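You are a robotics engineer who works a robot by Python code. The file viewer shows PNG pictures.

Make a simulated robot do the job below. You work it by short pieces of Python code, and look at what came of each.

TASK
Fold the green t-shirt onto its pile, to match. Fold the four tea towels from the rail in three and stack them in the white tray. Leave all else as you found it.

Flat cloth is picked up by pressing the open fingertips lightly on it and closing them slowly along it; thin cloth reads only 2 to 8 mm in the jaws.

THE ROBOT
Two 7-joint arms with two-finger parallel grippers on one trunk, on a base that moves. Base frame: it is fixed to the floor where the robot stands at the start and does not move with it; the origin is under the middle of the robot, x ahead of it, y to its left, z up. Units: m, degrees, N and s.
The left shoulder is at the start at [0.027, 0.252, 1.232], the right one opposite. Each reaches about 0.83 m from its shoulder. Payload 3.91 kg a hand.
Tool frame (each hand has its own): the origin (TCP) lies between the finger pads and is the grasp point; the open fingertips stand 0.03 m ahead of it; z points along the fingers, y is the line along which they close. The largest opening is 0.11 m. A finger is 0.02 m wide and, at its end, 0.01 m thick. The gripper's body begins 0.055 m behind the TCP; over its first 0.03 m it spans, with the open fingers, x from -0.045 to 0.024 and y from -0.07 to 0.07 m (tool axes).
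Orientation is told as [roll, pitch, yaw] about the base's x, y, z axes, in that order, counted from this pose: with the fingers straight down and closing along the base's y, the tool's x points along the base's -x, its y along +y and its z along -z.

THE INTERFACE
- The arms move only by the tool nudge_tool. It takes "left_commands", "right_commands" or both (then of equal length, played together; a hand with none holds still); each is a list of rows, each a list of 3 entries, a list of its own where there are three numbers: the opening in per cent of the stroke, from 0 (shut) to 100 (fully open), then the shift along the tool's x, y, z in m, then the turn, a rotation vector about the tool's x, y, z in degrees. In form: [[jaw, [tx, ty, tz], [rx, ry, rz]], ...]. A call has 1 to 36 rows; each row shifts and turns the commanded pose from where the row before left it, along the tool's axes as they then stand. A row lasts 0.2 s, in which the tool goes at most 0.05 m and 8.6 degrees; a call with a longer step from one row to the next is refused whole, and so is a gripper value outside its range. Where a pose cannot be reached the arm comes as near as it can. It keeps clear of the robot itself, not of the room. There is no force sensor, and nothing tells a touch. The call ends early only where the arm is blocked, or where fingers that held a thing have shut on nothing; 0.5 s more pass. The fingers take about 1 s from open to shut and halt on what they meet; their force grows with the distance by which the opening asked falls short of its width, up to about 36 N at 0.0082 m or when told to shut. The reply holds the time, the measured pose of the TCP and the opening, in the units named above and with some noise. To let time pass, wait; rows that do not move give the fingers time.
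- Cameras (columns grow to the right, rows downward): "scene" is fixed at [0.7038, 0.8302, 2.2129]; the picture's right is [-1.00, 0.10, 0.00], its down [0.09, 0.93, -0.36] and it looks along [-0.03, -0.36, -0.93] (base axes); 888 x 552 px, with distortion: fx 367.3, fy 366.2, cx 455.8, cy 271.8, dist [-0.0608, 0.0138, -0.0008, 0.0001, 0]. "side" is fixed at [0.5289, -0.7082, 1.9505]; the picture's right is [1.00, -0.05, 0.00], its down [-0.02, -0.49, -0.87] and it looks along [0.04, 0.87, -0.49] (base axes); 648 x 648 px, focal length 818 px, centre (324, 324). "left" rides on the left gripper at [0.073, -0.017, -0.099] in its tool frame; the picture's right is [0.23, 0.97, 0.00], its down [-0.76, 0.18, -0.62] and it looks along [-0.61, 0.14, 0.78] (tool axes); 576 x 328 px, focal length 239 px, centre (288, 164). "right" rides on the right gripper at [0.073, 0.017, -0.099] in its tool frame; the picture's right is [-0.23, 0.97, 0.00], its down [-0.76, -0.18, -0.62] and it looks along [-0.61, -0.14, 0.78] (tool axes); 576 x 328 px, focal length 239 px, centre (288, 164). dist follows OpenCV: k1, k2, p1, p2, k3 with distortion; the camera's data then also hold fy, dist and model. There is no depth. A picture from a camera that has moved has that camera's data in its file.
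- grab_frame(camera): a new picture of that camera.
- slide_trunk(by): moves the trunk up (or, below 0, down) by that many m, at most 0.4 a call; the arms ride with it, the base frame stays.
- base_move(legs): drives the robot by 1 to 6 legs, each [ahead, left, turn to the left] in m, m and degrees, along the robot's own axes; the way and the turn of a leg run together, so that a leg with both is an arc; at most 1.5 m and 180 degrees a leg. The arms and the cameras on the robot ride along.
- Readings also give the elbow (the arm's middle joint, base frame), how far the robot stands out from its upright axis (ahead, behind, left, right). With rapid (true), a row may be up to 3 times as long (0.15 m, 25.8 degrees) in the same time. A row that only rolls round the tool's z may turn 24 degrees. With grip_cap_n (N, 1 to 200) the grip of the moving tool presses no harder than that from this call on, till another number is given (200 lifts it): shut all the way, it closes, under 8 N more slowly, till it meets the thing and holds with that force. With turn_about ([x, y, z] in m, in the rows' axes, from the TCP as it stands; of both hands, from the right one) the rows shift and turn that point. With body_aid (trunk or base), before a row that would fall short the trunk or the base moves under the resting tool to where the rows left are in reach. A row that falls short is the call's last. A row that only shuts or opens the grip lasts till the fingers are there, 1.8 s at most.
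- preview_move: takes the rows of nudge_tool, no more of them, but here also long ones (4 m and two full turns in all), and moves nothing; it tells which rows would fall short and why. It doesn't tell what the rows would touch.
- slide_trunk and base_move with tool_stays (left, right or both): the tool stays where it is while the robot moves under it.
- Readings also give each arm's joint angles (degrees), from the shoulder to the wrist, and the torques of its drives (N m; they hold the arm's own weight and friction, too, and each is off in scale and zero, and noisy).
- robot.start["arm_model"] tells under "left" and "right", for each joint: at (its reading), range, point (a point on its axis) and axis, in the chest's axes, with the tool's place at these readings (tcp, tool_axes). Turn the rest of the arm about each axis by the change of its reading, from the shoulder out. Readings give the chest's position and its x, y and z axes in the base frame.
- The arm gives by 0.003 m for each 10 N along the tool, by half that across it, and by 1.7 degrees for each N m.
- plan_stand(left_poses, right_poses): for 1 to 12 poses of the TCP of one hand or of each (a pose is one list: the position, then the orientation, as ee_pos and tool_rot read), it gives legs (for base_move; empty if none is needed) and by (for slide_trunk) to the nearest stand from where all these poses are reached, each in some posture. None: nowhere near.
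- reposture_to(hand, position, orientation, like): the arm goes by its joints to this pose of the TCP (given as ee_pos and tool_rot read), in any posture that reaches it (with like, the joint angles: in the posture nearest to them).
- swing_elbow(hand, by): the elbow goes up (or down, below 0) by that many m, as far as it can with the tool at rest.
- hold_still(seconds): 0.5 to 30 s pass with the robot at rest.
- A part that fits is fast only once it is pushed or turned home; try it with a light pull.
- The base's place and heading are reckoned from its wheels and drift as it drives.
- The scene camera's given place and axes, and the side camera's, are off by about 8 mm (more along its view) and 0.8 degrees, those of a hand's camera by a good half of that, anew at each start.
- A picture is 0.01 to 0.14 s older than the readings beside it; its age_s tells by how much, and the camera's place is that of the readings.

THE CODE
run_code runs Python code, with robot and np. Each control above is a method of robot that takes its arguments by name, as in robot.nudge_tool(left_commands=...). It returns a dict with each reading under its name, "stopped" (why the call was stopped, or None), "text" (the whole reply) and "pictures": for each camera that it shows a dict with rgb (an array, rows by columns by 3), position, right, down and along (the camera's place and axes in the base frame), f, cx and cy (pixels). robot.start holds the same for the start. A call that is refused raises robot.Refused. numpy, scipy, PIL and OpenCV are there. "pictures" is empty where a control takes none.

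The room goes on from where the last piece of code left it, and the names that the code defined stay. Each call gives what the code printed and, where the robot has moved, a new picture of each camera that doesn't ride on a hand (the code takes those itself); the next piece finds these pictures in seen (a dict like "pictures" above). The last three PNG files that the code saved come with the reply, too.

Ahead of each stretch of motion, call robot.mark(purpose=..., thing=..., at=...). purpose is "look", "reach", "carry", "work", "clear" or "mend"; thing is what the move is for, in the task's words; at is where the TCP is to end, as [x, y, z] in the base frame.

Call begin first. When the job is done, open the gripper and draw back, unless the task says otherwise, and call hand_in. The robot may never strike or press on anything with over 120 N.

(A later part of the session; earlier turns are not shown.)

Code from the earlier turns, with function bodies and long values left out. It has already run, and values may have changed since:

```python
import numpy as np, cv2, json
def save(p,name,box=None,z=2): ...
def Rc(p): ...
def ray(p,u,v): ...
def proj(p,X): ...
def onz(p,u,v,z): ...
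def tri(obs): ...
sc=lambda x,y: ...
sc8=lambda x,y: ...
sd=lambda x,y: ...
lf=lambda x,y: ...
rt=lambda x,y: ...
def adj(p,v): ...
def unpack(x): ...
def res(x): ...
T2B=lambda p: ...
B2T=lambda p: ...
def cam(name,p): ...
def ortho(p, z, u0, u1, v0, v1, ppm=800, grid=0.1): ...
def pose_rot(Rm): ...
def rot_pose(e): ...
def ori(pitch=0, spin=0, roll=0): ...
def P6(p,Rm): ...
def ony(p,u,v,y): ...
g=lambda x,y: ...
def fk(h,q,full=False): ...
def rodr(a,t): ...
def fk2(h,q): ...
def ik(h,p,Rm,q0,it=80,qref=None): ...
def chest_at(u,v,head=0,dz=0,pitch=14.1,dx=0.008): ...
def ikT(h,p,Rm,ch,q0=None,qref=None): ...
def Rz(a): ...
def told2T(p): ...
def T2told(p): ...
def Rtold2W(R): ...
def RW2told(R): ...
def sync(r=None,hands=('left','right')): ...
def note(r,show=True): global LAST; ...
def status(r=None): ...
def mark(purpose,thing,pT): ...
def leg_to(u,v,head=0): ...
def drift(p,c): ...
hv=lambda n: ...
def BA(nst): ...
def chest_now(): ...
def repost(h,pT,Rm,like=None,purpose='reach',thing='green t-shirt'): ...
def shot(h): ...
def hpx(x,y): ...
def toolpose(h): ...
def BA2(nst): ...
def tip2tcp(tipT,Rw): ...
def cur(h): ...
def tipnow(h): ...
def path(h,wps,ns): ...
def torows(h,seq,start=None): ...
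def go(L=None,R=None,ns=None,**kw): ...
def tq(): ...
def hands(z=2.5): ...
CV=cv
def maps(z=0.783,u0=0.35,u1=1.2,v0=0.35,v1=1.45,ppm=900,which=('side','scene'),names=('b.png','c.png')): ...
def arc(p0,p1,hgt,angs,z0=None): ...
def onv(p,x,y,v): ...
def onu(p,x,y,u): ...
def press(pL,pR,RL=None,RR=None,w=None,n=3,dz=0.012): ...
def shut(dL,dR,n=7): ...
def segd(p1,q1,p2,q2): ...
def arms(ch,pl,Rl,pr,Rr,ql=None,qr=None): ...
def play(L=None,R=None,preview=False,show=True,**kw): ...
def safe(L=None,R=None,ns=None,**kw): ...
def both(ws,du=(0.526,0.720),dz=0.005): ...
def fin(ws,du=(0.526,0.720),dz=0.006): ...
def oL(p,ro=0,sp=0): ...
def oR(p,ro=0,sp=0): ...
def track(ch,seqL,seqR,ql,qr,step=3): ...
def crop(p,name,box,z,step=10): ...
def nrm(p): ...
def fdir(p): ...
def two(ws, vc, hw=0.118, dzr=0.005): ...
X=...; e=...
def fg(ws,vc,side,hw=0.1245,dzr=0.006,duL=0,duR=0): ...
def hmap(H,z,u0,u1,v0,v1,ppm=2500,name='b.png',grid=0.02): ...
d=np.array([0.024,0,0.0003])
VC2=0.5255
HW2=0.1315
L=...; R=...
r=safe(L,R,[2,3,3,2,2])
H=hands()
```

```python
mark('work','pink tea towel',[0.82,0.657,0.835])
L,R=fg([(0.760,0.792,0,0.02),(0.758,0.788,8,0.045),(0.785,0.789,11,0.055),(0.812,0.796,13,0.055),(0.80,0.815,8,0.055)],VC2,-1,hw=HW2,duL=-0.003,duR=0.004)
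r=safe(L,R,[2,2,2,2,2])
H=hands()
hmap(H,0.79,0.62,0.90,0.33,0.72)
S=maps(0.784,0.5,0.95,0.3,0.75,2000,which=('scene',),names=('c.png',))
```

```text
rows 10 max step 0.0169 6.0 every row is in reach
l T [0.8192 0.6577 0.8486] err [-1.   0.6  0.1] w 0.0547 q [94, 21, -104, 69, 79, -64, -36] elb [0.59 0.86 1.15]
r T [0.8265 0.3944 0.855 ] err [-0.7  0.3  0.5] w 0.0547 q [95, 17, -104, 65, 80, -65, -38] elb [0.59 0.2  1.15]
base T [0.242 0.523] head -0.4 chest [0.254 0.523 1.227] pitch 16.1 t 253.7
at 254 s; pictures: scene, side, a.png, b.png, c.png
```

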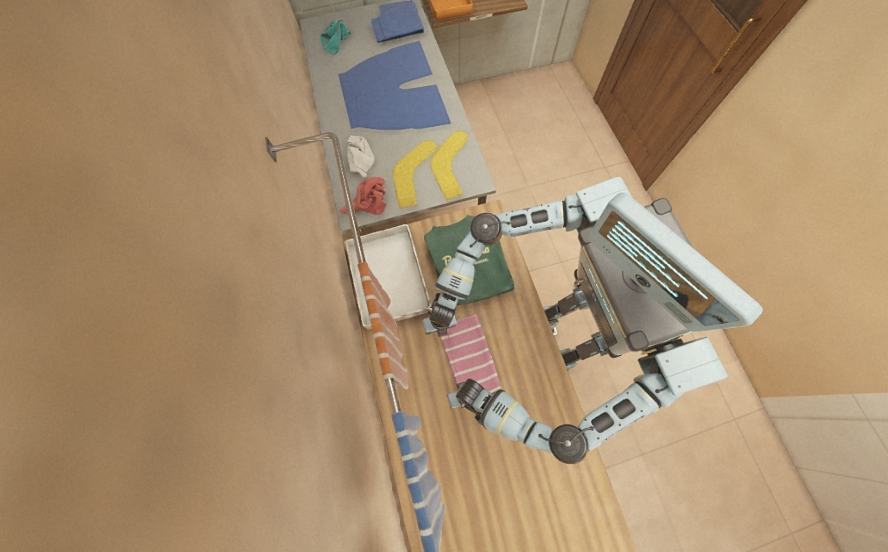

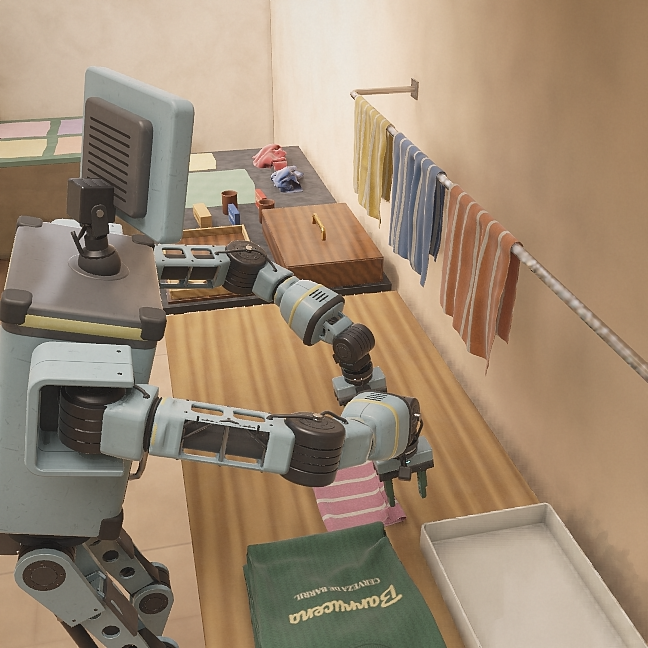

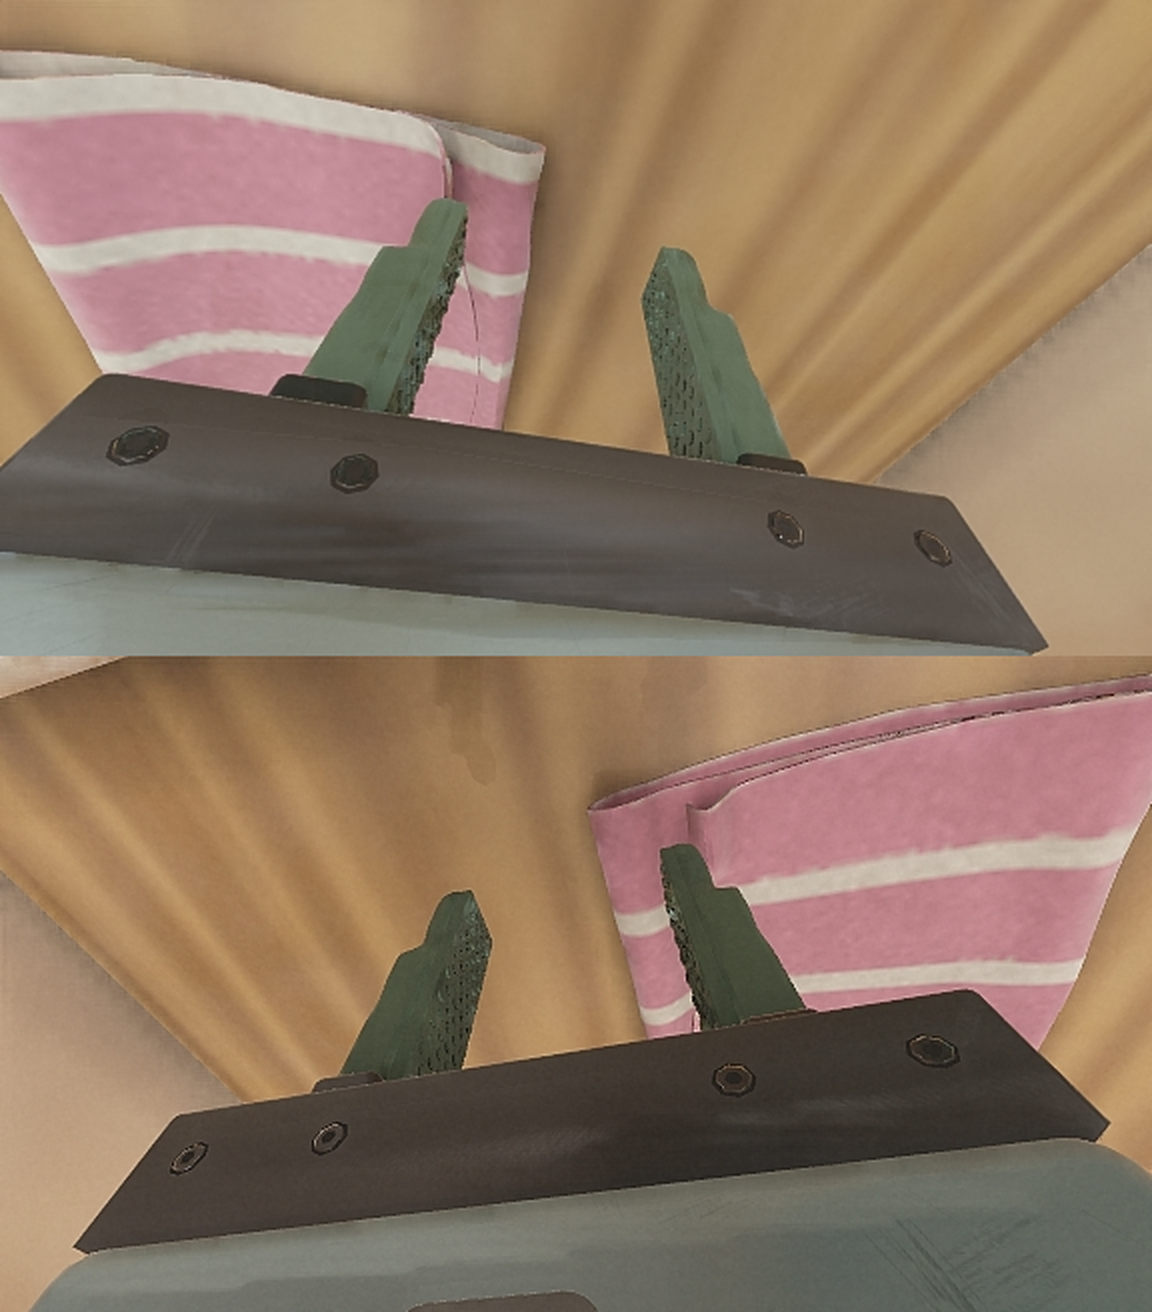

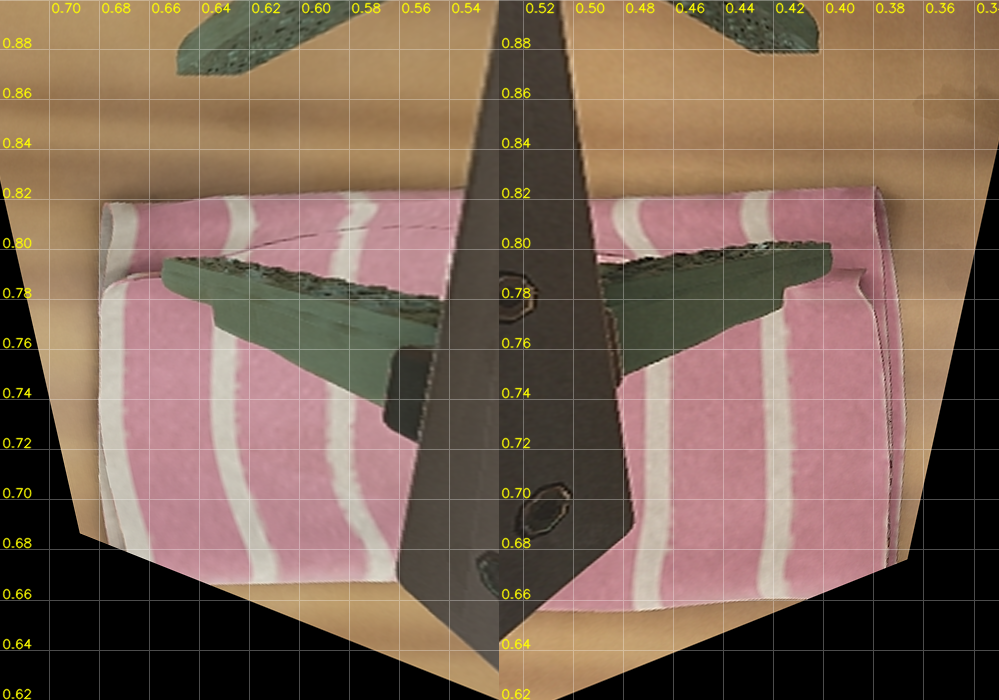

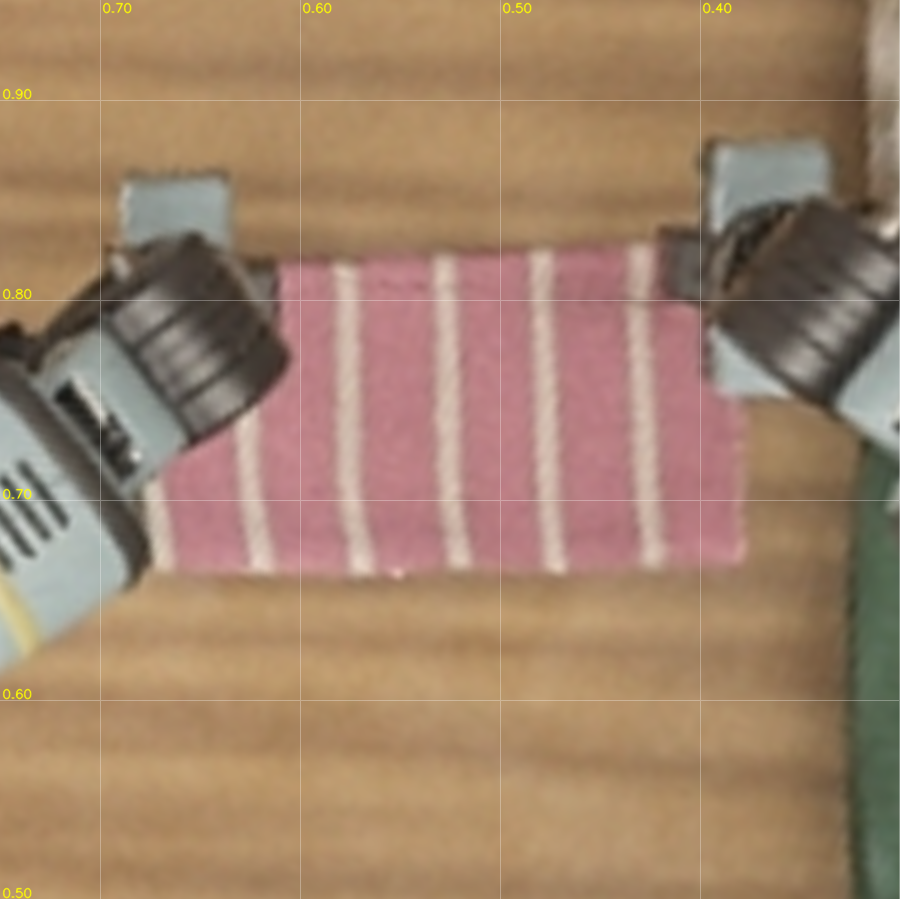

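```python
VC3=0.526; HW3=0.105
mark('reach','pink tea towel',[0.80,VC3+HW3,0.807])
L,R=fg([(0.776,0.806,-2,0.058),(0.776,0.778,-3.5,0.058)],VC3,-1,hw=HW3,dzr=0.0063,duL=0,duR=0.003)
r=safe(L,R,[2,3])
H=hands()
```

```text
rows 5 max step 0.0232 5.0 every row is in reach
l T [0.8063 0.6326 0.8087] err [-0.8  1.5  2.5] w 0.0576 q [88, 11, -101, 51, 88, -70, -48] elb [0.59 0.81 1.11]
r T [0.8095 0.4219 0.814 ] err [-0.5  0.8  1.5] w 0.0576 q [89, 7, -102, 47, 90, -71, -49] elb [0.59 0.26 1.12]
base T [0.242 0.523] head -0.4 chest [0.253 0.523 1.228] pitch 16.0 t 255.1
at 255 s; pictures: scene, side, a.png
```

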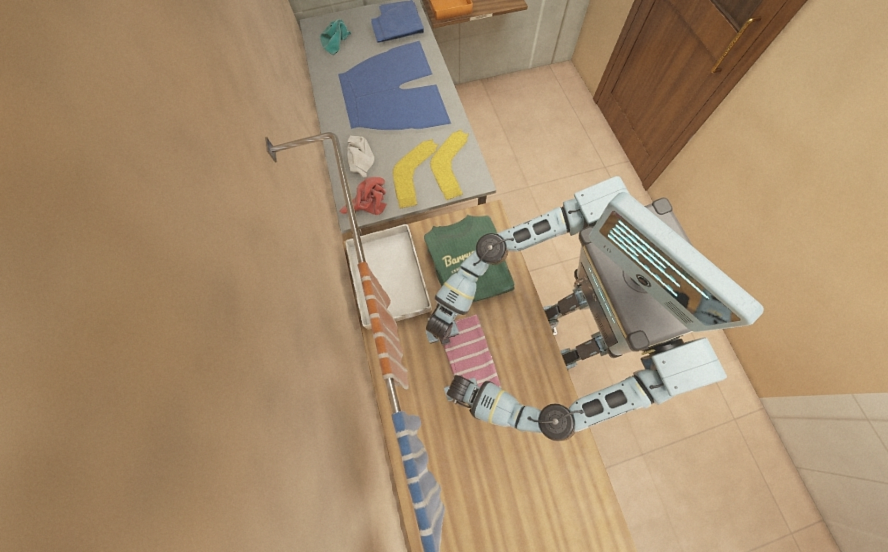

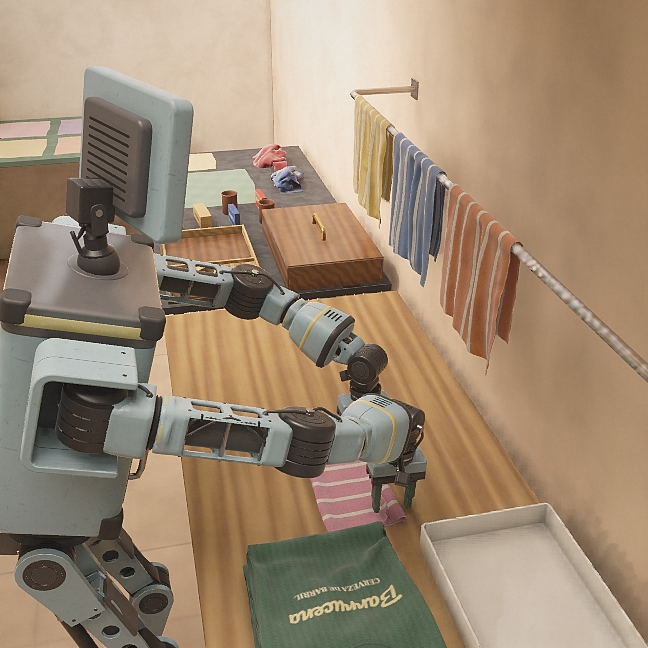

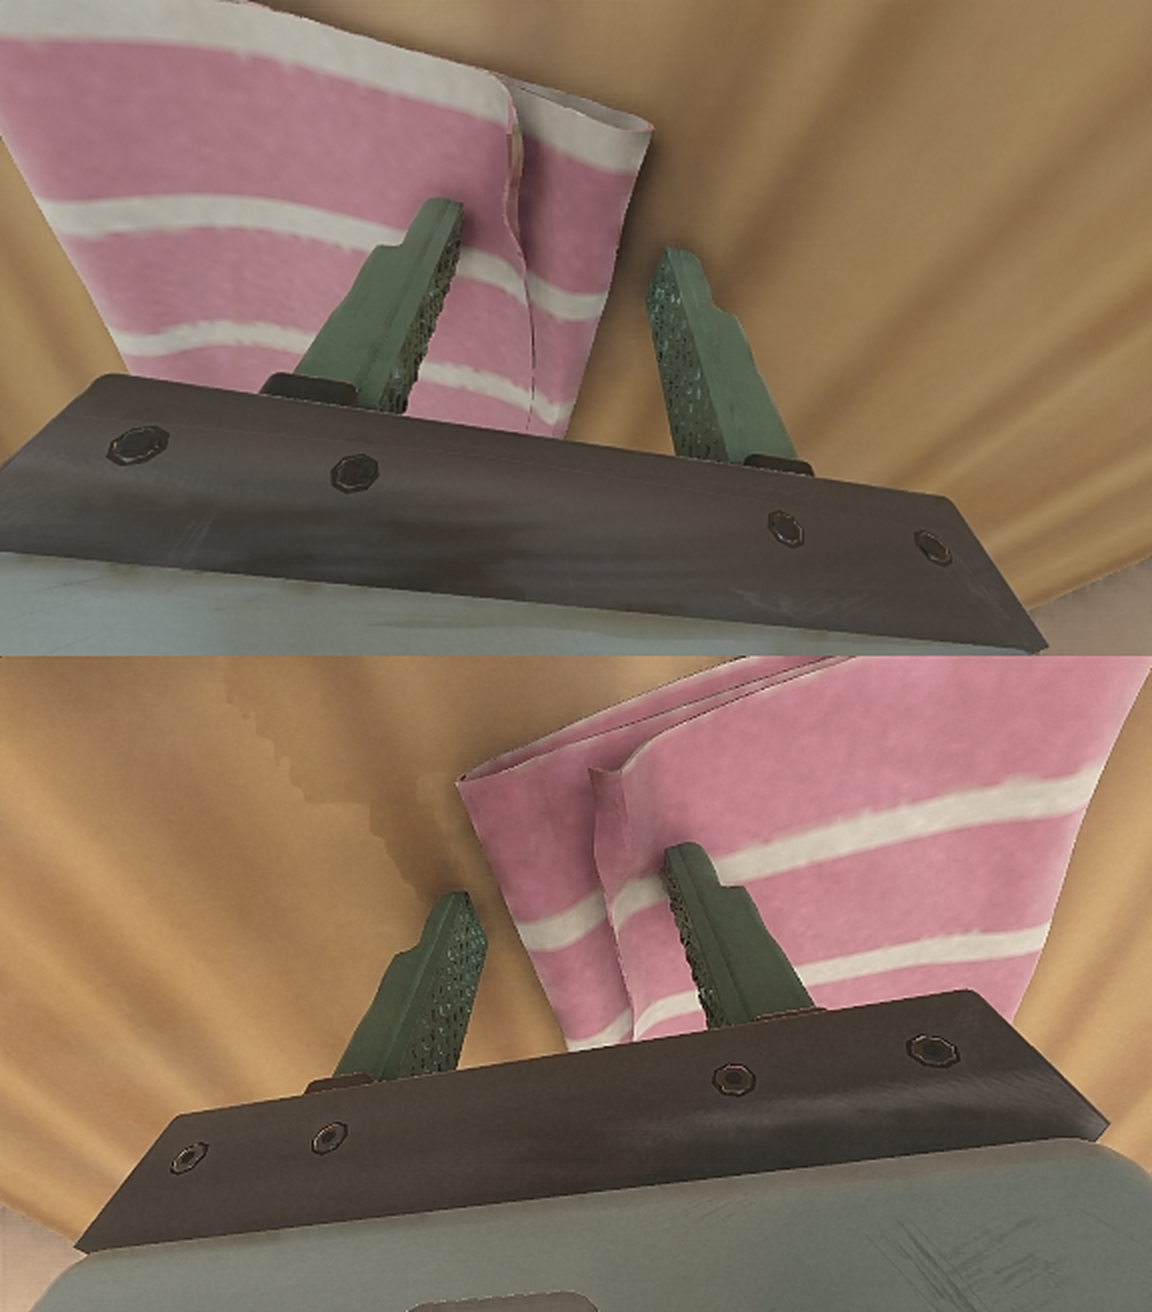

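```python
L,R=fg([(0.776,0.778,-4.5,0.03),(0.775,0.7785,-7,0.0),(0.775,0.7785,-7,0.0)],VC3,-1,hw=HW3,dzr=0.0063,duL=0,duR=0.003)
r=safe(L,R,[4,4,2])
H=hands()
crop(shot('side'),'b.png',(300,420,440,550),7)
```

```text
rows 10 max step 0.005 0.6 every row is in reach
l T [0.7795 0.6309 0.8097] err [0.8 0.  1.4] w 0.0086 q [88, 13, -101, 58, 88, -73, -44] elb [0.59 0.82 1.12]
r T [0.7817 0.4214 0.815 ] err [-0.1  0.4  0.4] w 0.0077 q [89, 11, -102, 55, 90, -73, -45] elb [0.59 0.23 1.12]
base T [0.242 0.523] head -0.4 chest [0.254 0.523 1.227] pitch 16.0 t 257.1
at 257 s; pictures: scene, side, a.png, b.png
```

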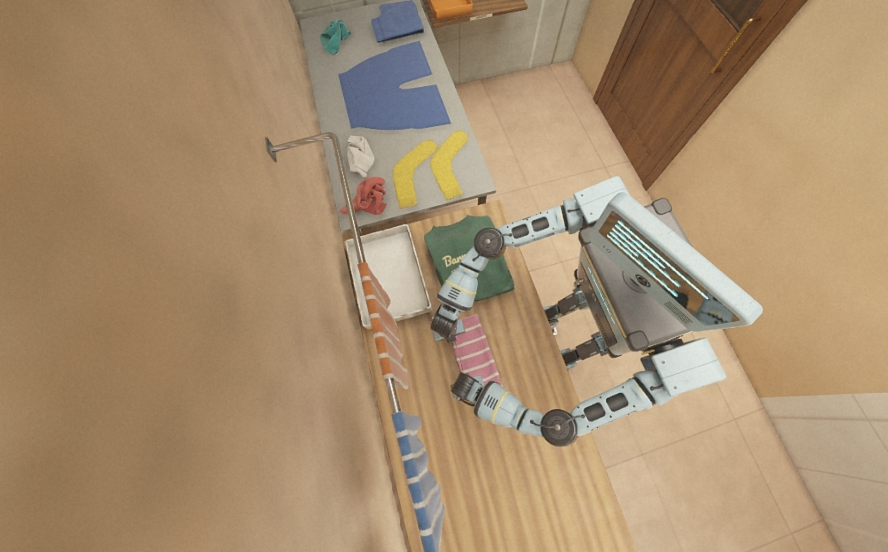

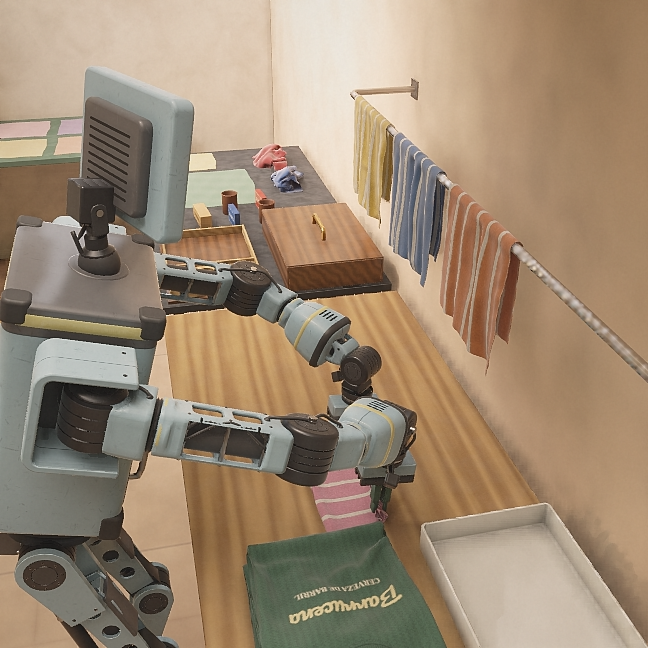

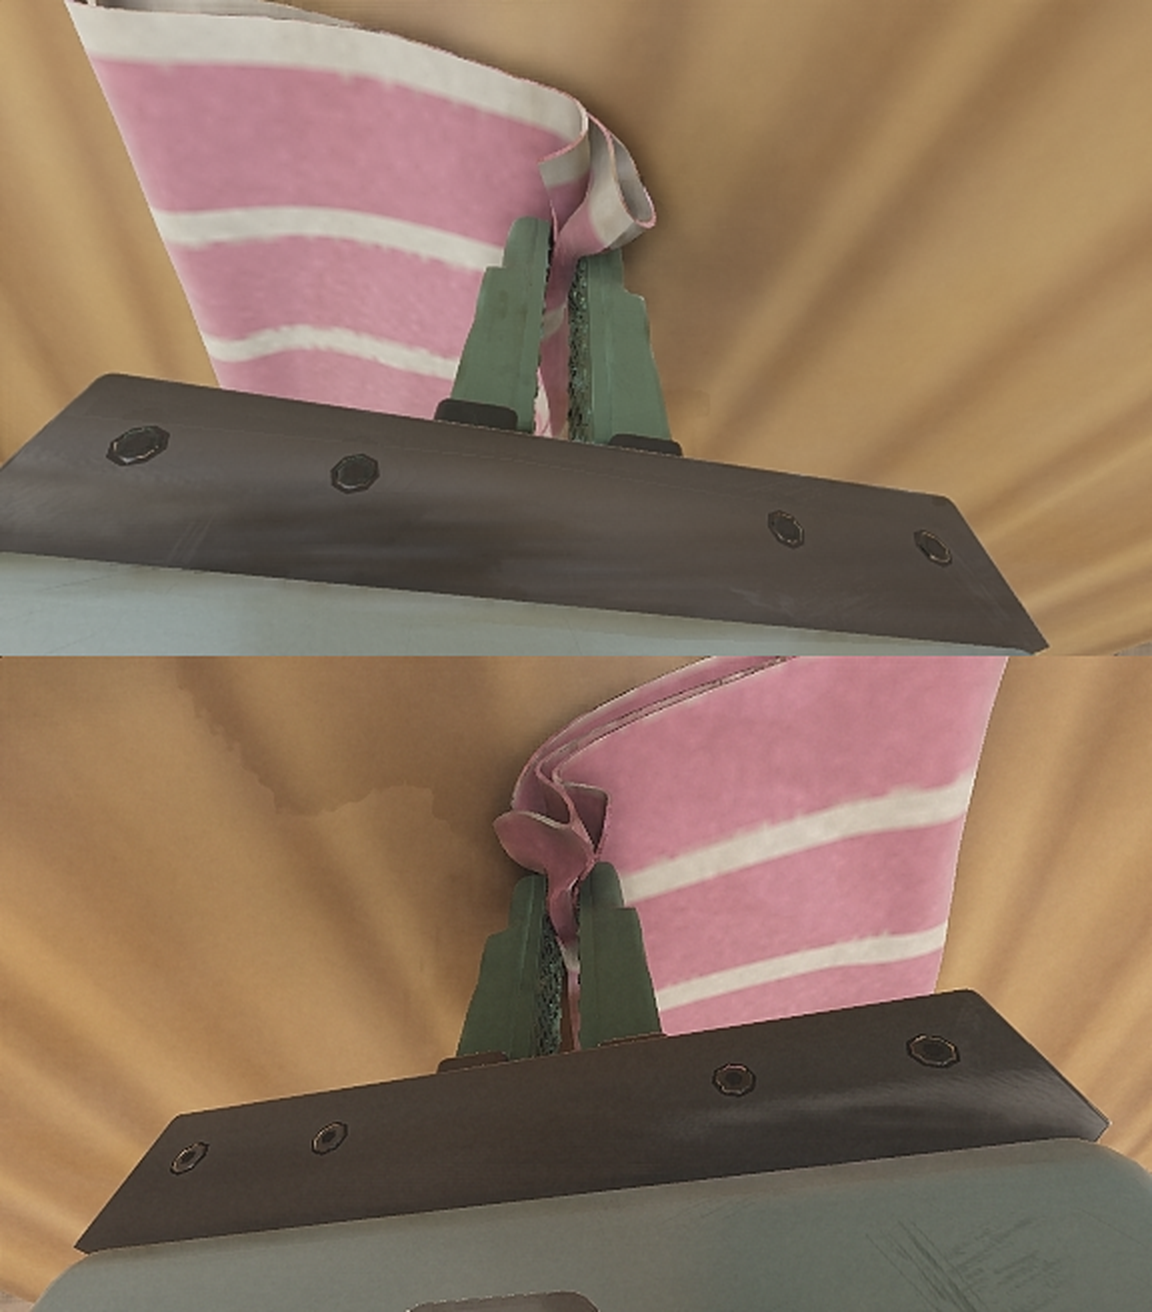

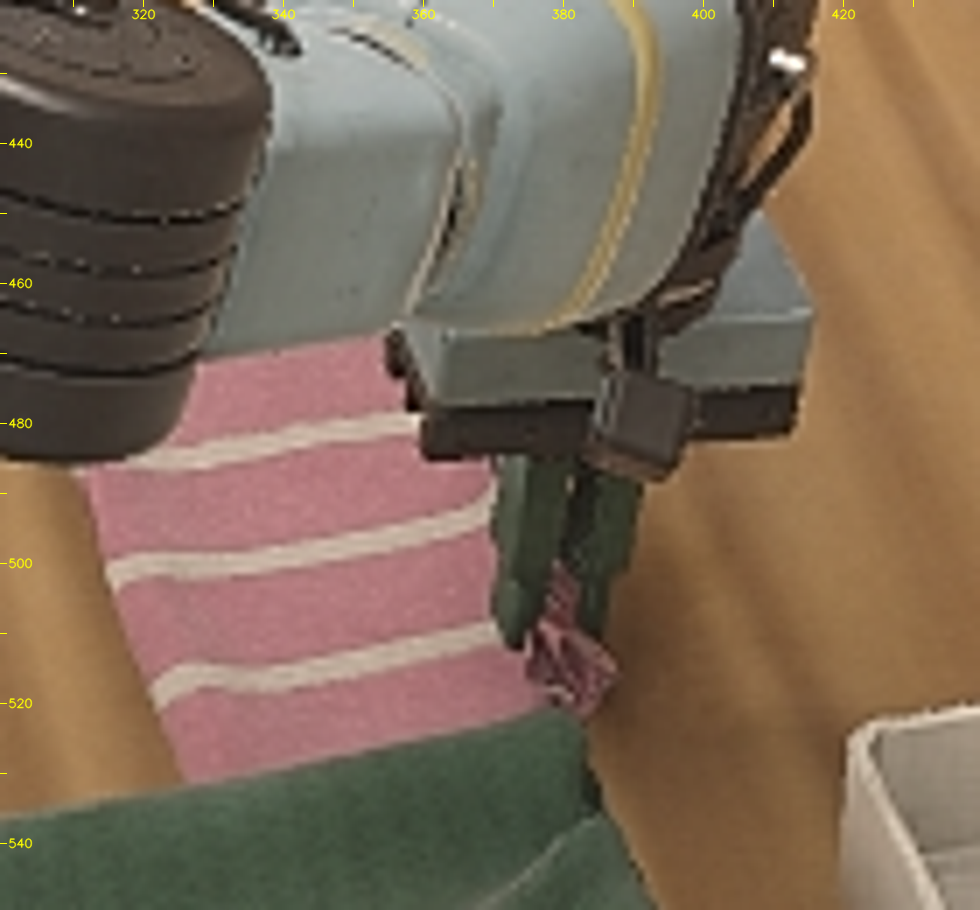

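```python
mark('carry','pink tea towel',[0.91,0.23,0.83])
L,R=fg([(0.765,0.85,2,None),(0.80,0.975,18,None)],VC3,-1,hw=HW3,dzr=0.0063,duL=0,duR=0.003)
r=safe(L,R,[3,4])
H=hands()
crop(shot('side'),'b.png',(300,380,440,550),6)
```

```text
rows 7 max step 0.036 4.0 every row is in reach
l T [0.79   0.6315 1.0031] err [-0.8  0.4 -0.4] w 0.0031 q [109, 27, -101, 94, 75, -74, -19] elb [0.59 0.9  1.23]
r T [0.7937 0.4213 1.0095] err [-0.1  0.3 -0.3] w 0.0038 q [111, 24, -102, 92, 77, -73, -20] elb [0.58 0.16 1.24]
base T [0.242 0.523] head -0.4 chest [0.254 0.522 1.228] pitch 16.0 t 259.1
at 261 s; pictures: scene, side, a.png, b.png
```

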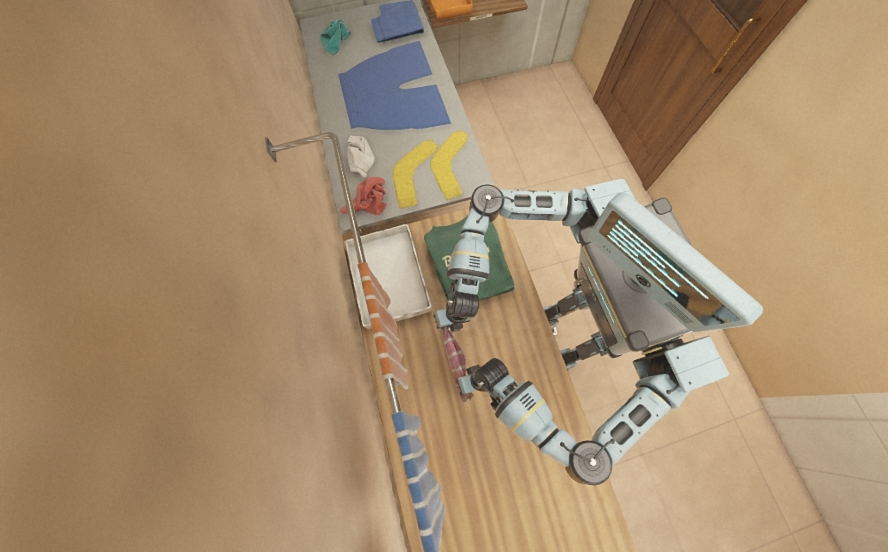

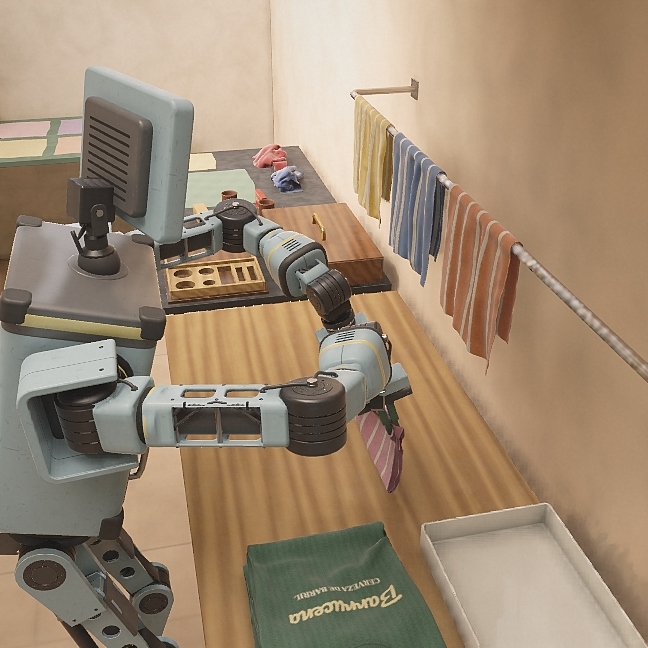

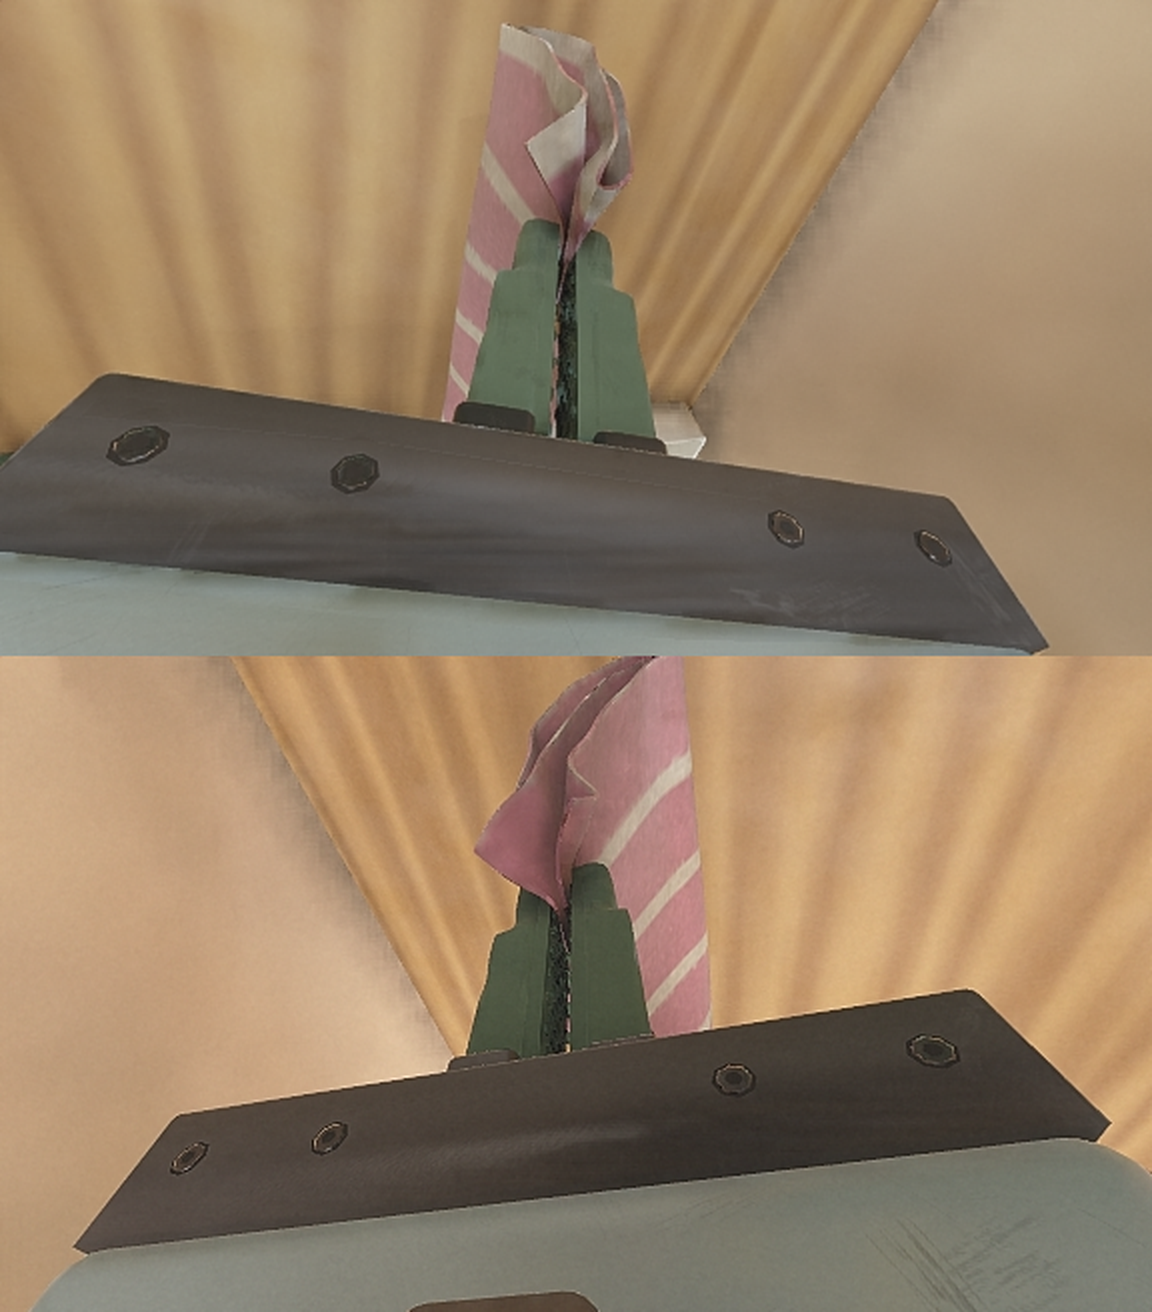

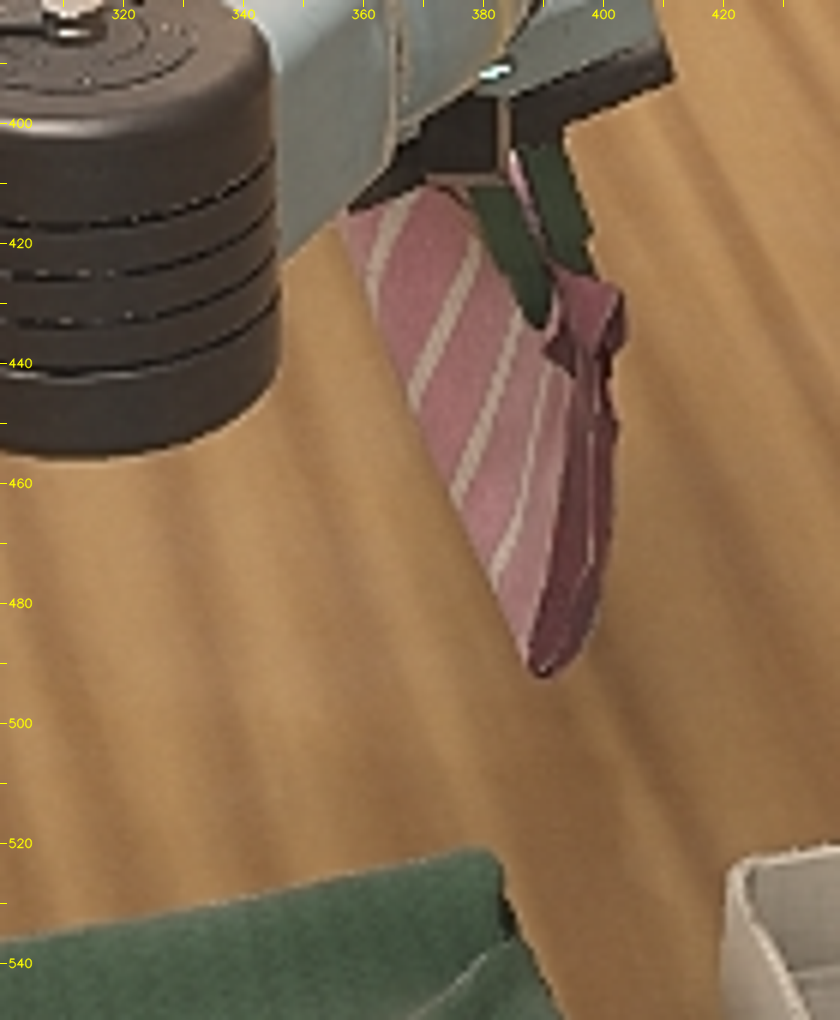

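```python
p=shot('side'); print(np.round(onv(p,390,492,0.378),3),np.round(onv(p,399,470,0.378),3))
r=robot.base_move(legs=[leg_to(0.275,0.16,0)]); note(r,False); sync(r); status(r)
VT=0.125
L,R=fg([(0.93,0.975,35,None),(1.03,0.935,48,None)],VT,-1,hw=HW3,dzr=0.0063,duL=0,duR=0.003)
r=safe(L,R,[3,4])
H=hands()
S={c:shot(c) for c in('side','scene')}
crop(S['side'],'b.png',(400,440,648,648),4)
crop(S['scene'],'c.png',(320,190,480,340),6)
```

```text
[0.791 0.378 0.87 ] [0.807 0.378 0.922]
STOPPED stopped in leg 1: the robot was blocked (the scanner: something stands in the base's way); the commanded pose is now the measured one
l T [0.8221 0.3036 1.0034] err [0. 0. 0.] w 0.0031 q [109, 27, -101, 94, 75, -74, -19] elb [0.62 0.57 1.23]
r T [0.8253 0.0936 1.01  ] err [0. 0. 0.] w 0.0038 q [111, 24, -102, 92, 77, -73, -20] elb [ 0.62 -0.17  1.24]
base T [0.273 0.194] head -0.4 chest [0.285 0.195 1.228] pitch 16.0 t 268.2
rows 7 max step 0.0475 5.7 every row is in reach
l T [1.0066 0.2308 0.9557] err [-1.2  0.6  0.6] w 0.0031 q [98, 0, -106, 44, 49, -45, -20] elb [0.64 0.42 1.17]
r T [1.01   0.0204 0.9615] err [-0.8  0.2  0.1] w 0.0038 q [100, 19, -105, 58, 49, -42, -24] elb [ 0.62 -0.14  1.18]
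base T [0.273 0.194] head -0.4 chest [0.285 0.195 1.228] pitch 16.0 t 270.1
at 272 s; pictures: scene, side, a.png, b.png, c.png
```

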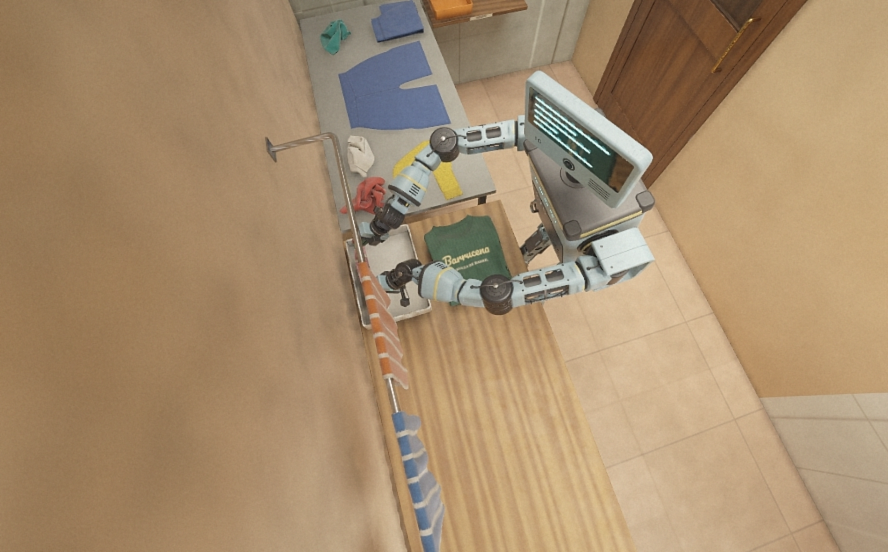

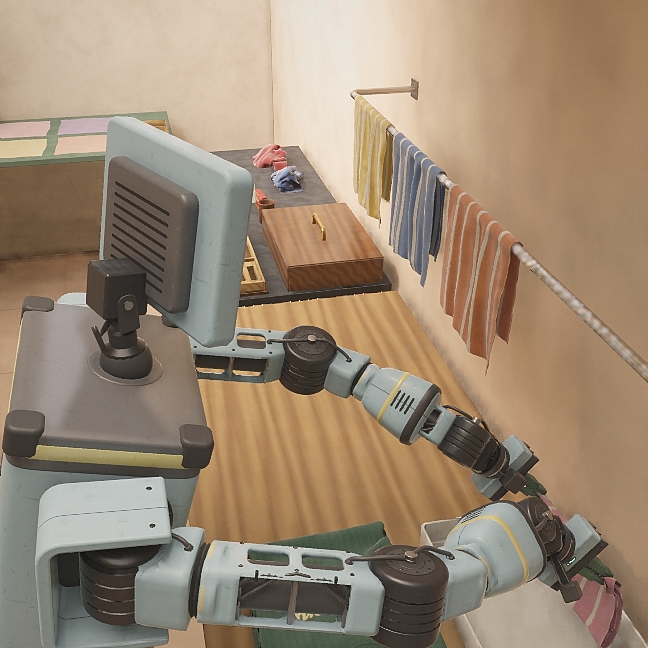

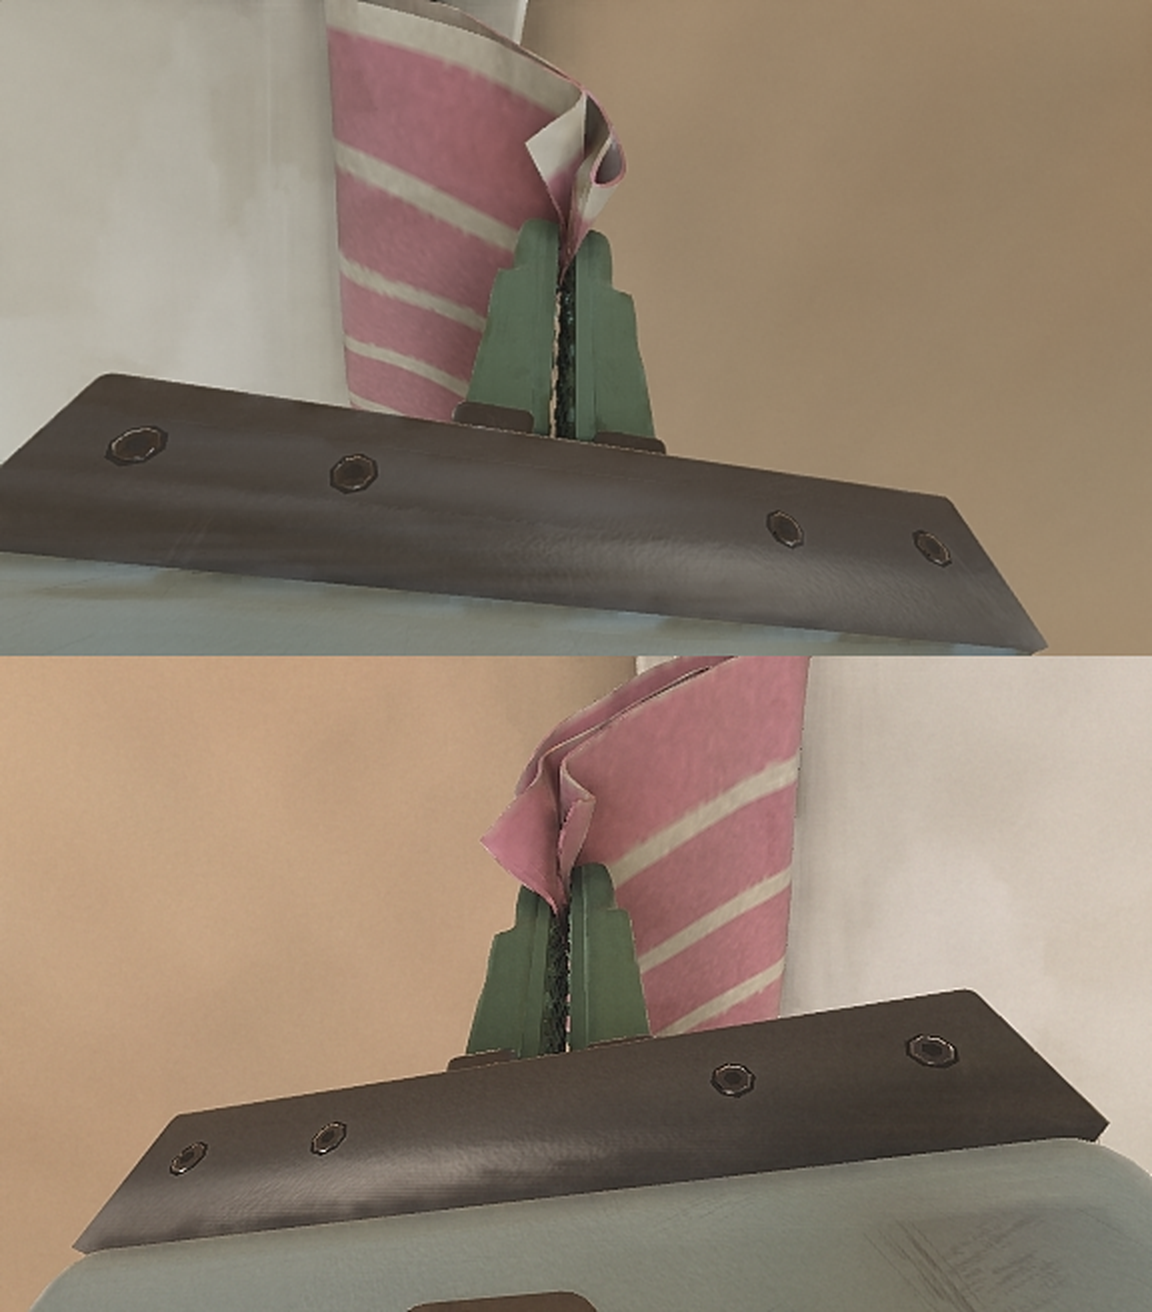

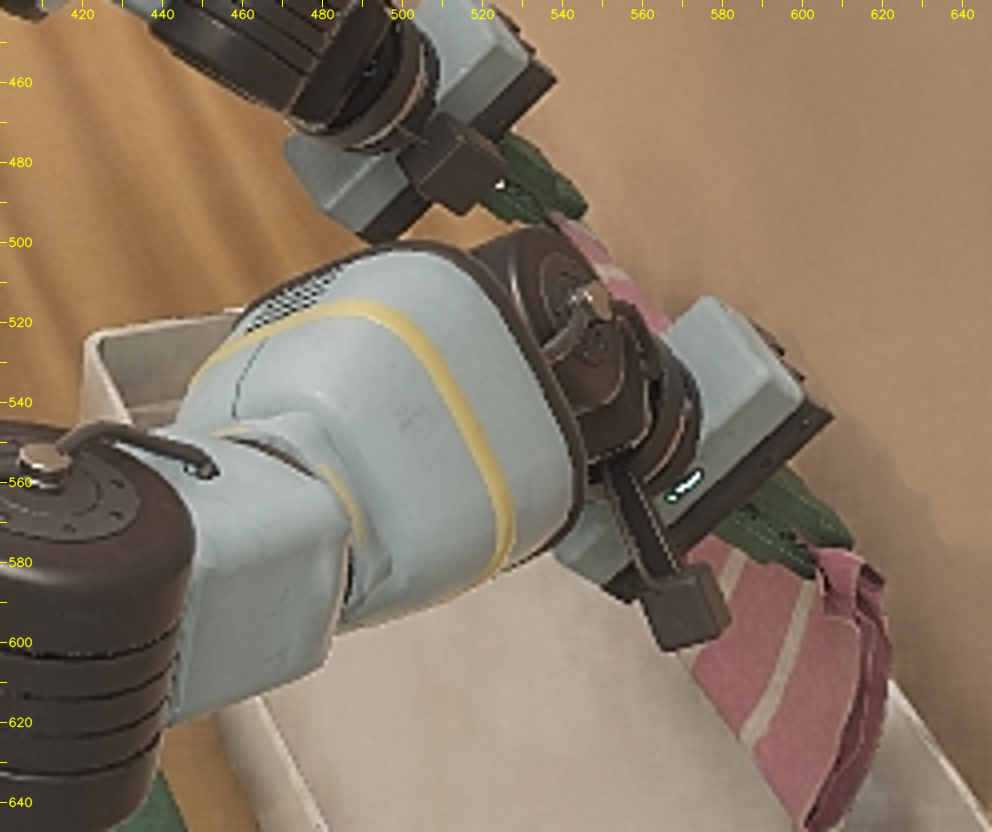

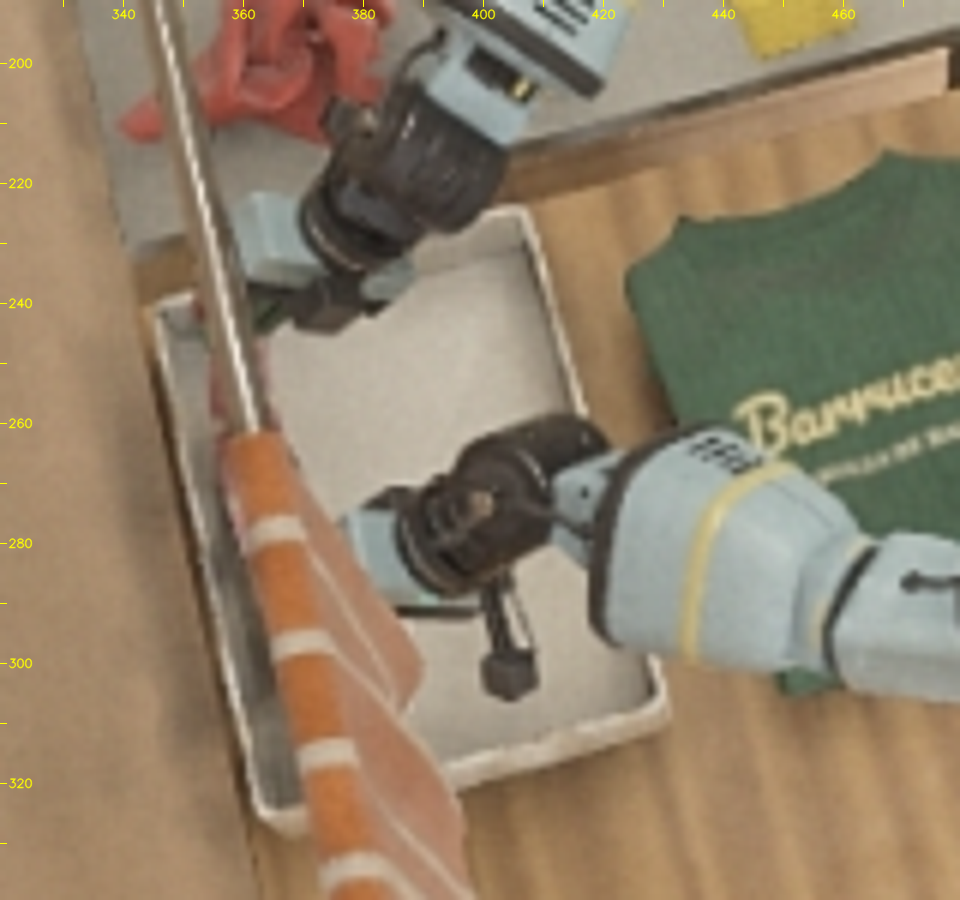

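```python
for v in (-0.02,-0.03): print(np.round(onv(S['side'],601,648,v),3),np.round(onv(S['side'],622,605,v),3))
X,e=tri([(S['left'],337/2,150/2),(S['right'],783/2,(965-656)/2)]); print('s1?',np.round(B2T(X),3),e)
X,e=tri([(S['left'],343/2,262/2),(S['right'],783/2,(965-656)/2)]); print('s2?',np.round(B2T(X),3),e)
X,e=tri([(S['left'],346/2,342/2),(S['right'],783/2,(965-656)/2)]); print('s3?',np.round(B2T(X),3),e)
X,e=tri([(S['right'],797/2,(772-656)/2),(S['side'],586,626)]); print('s5',np.round(B2T(X),3),e)
# tray floor corner (far left) from the earlier pictures
S0=robot.start['pictures']
p1=adj(S0['side'],CV['side']); p2=adj(S0['scene'],CV['scene'])
crop(p1,'a.png',(410,490,648,648),5); crop(p2,'b.png',(335,215,445,340),8)
```

```text
[ 1.026 -0.02   0.835] [ 1.045 -0.02   0.929]
[ 1.018 -0.03   0.849] [ 1.036 -0.03   0.943]
Traceback (most recent call last):
  File "code106", line 2, in <module>
    X,e=tri([(S['left'],337/2,150/2),(S['right'],783/2,(965-656)/2)]); print('s1?',np.round(B2T(X),3),e)
              ~^^^^^^^^
KeyError: 'left'
at 272 s; pictures: none, as the robot has not moved
```

```python
S.update(H)
for y in (150,262,342):
    X,e=tri([(S['left'],341/2,y/2),(S['right'],783/2,(965-656)/2)]); print(y,np.round(B2T(X),3),e)
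X,e=tri([(S['right'],797/2,(772-656)/2),(S['side'],586,626)]); print('s5',np.round(B2T(X),3),e)
S0=robot.start['pictures']
p1=adj(S0['side'],CV['side']); p2=adj(S0['scene'],CV['scene'])
crop(p1,'a.png',(410,490,648,648),5); crop(p2,'b.png',(335,215,445,340),8)
```

```text
150 [1.06  0.184 0.753] [array([1.8, 0.2]), array([1.3, 0.1])]
262 [1.035 0.144 0.798] [array([3.2, 0. ]), array([2.8, 0.2])]
342 [1.018 0.117 0.827] [array([ 4.3, -0.2]), array([4.2, 0.3])]
s5 [1.01  0.011 0.853] [array([-4.7,  0. ]), array([-1.7,  0.7])]
at 272 s; pictures: a.png, b.png
```

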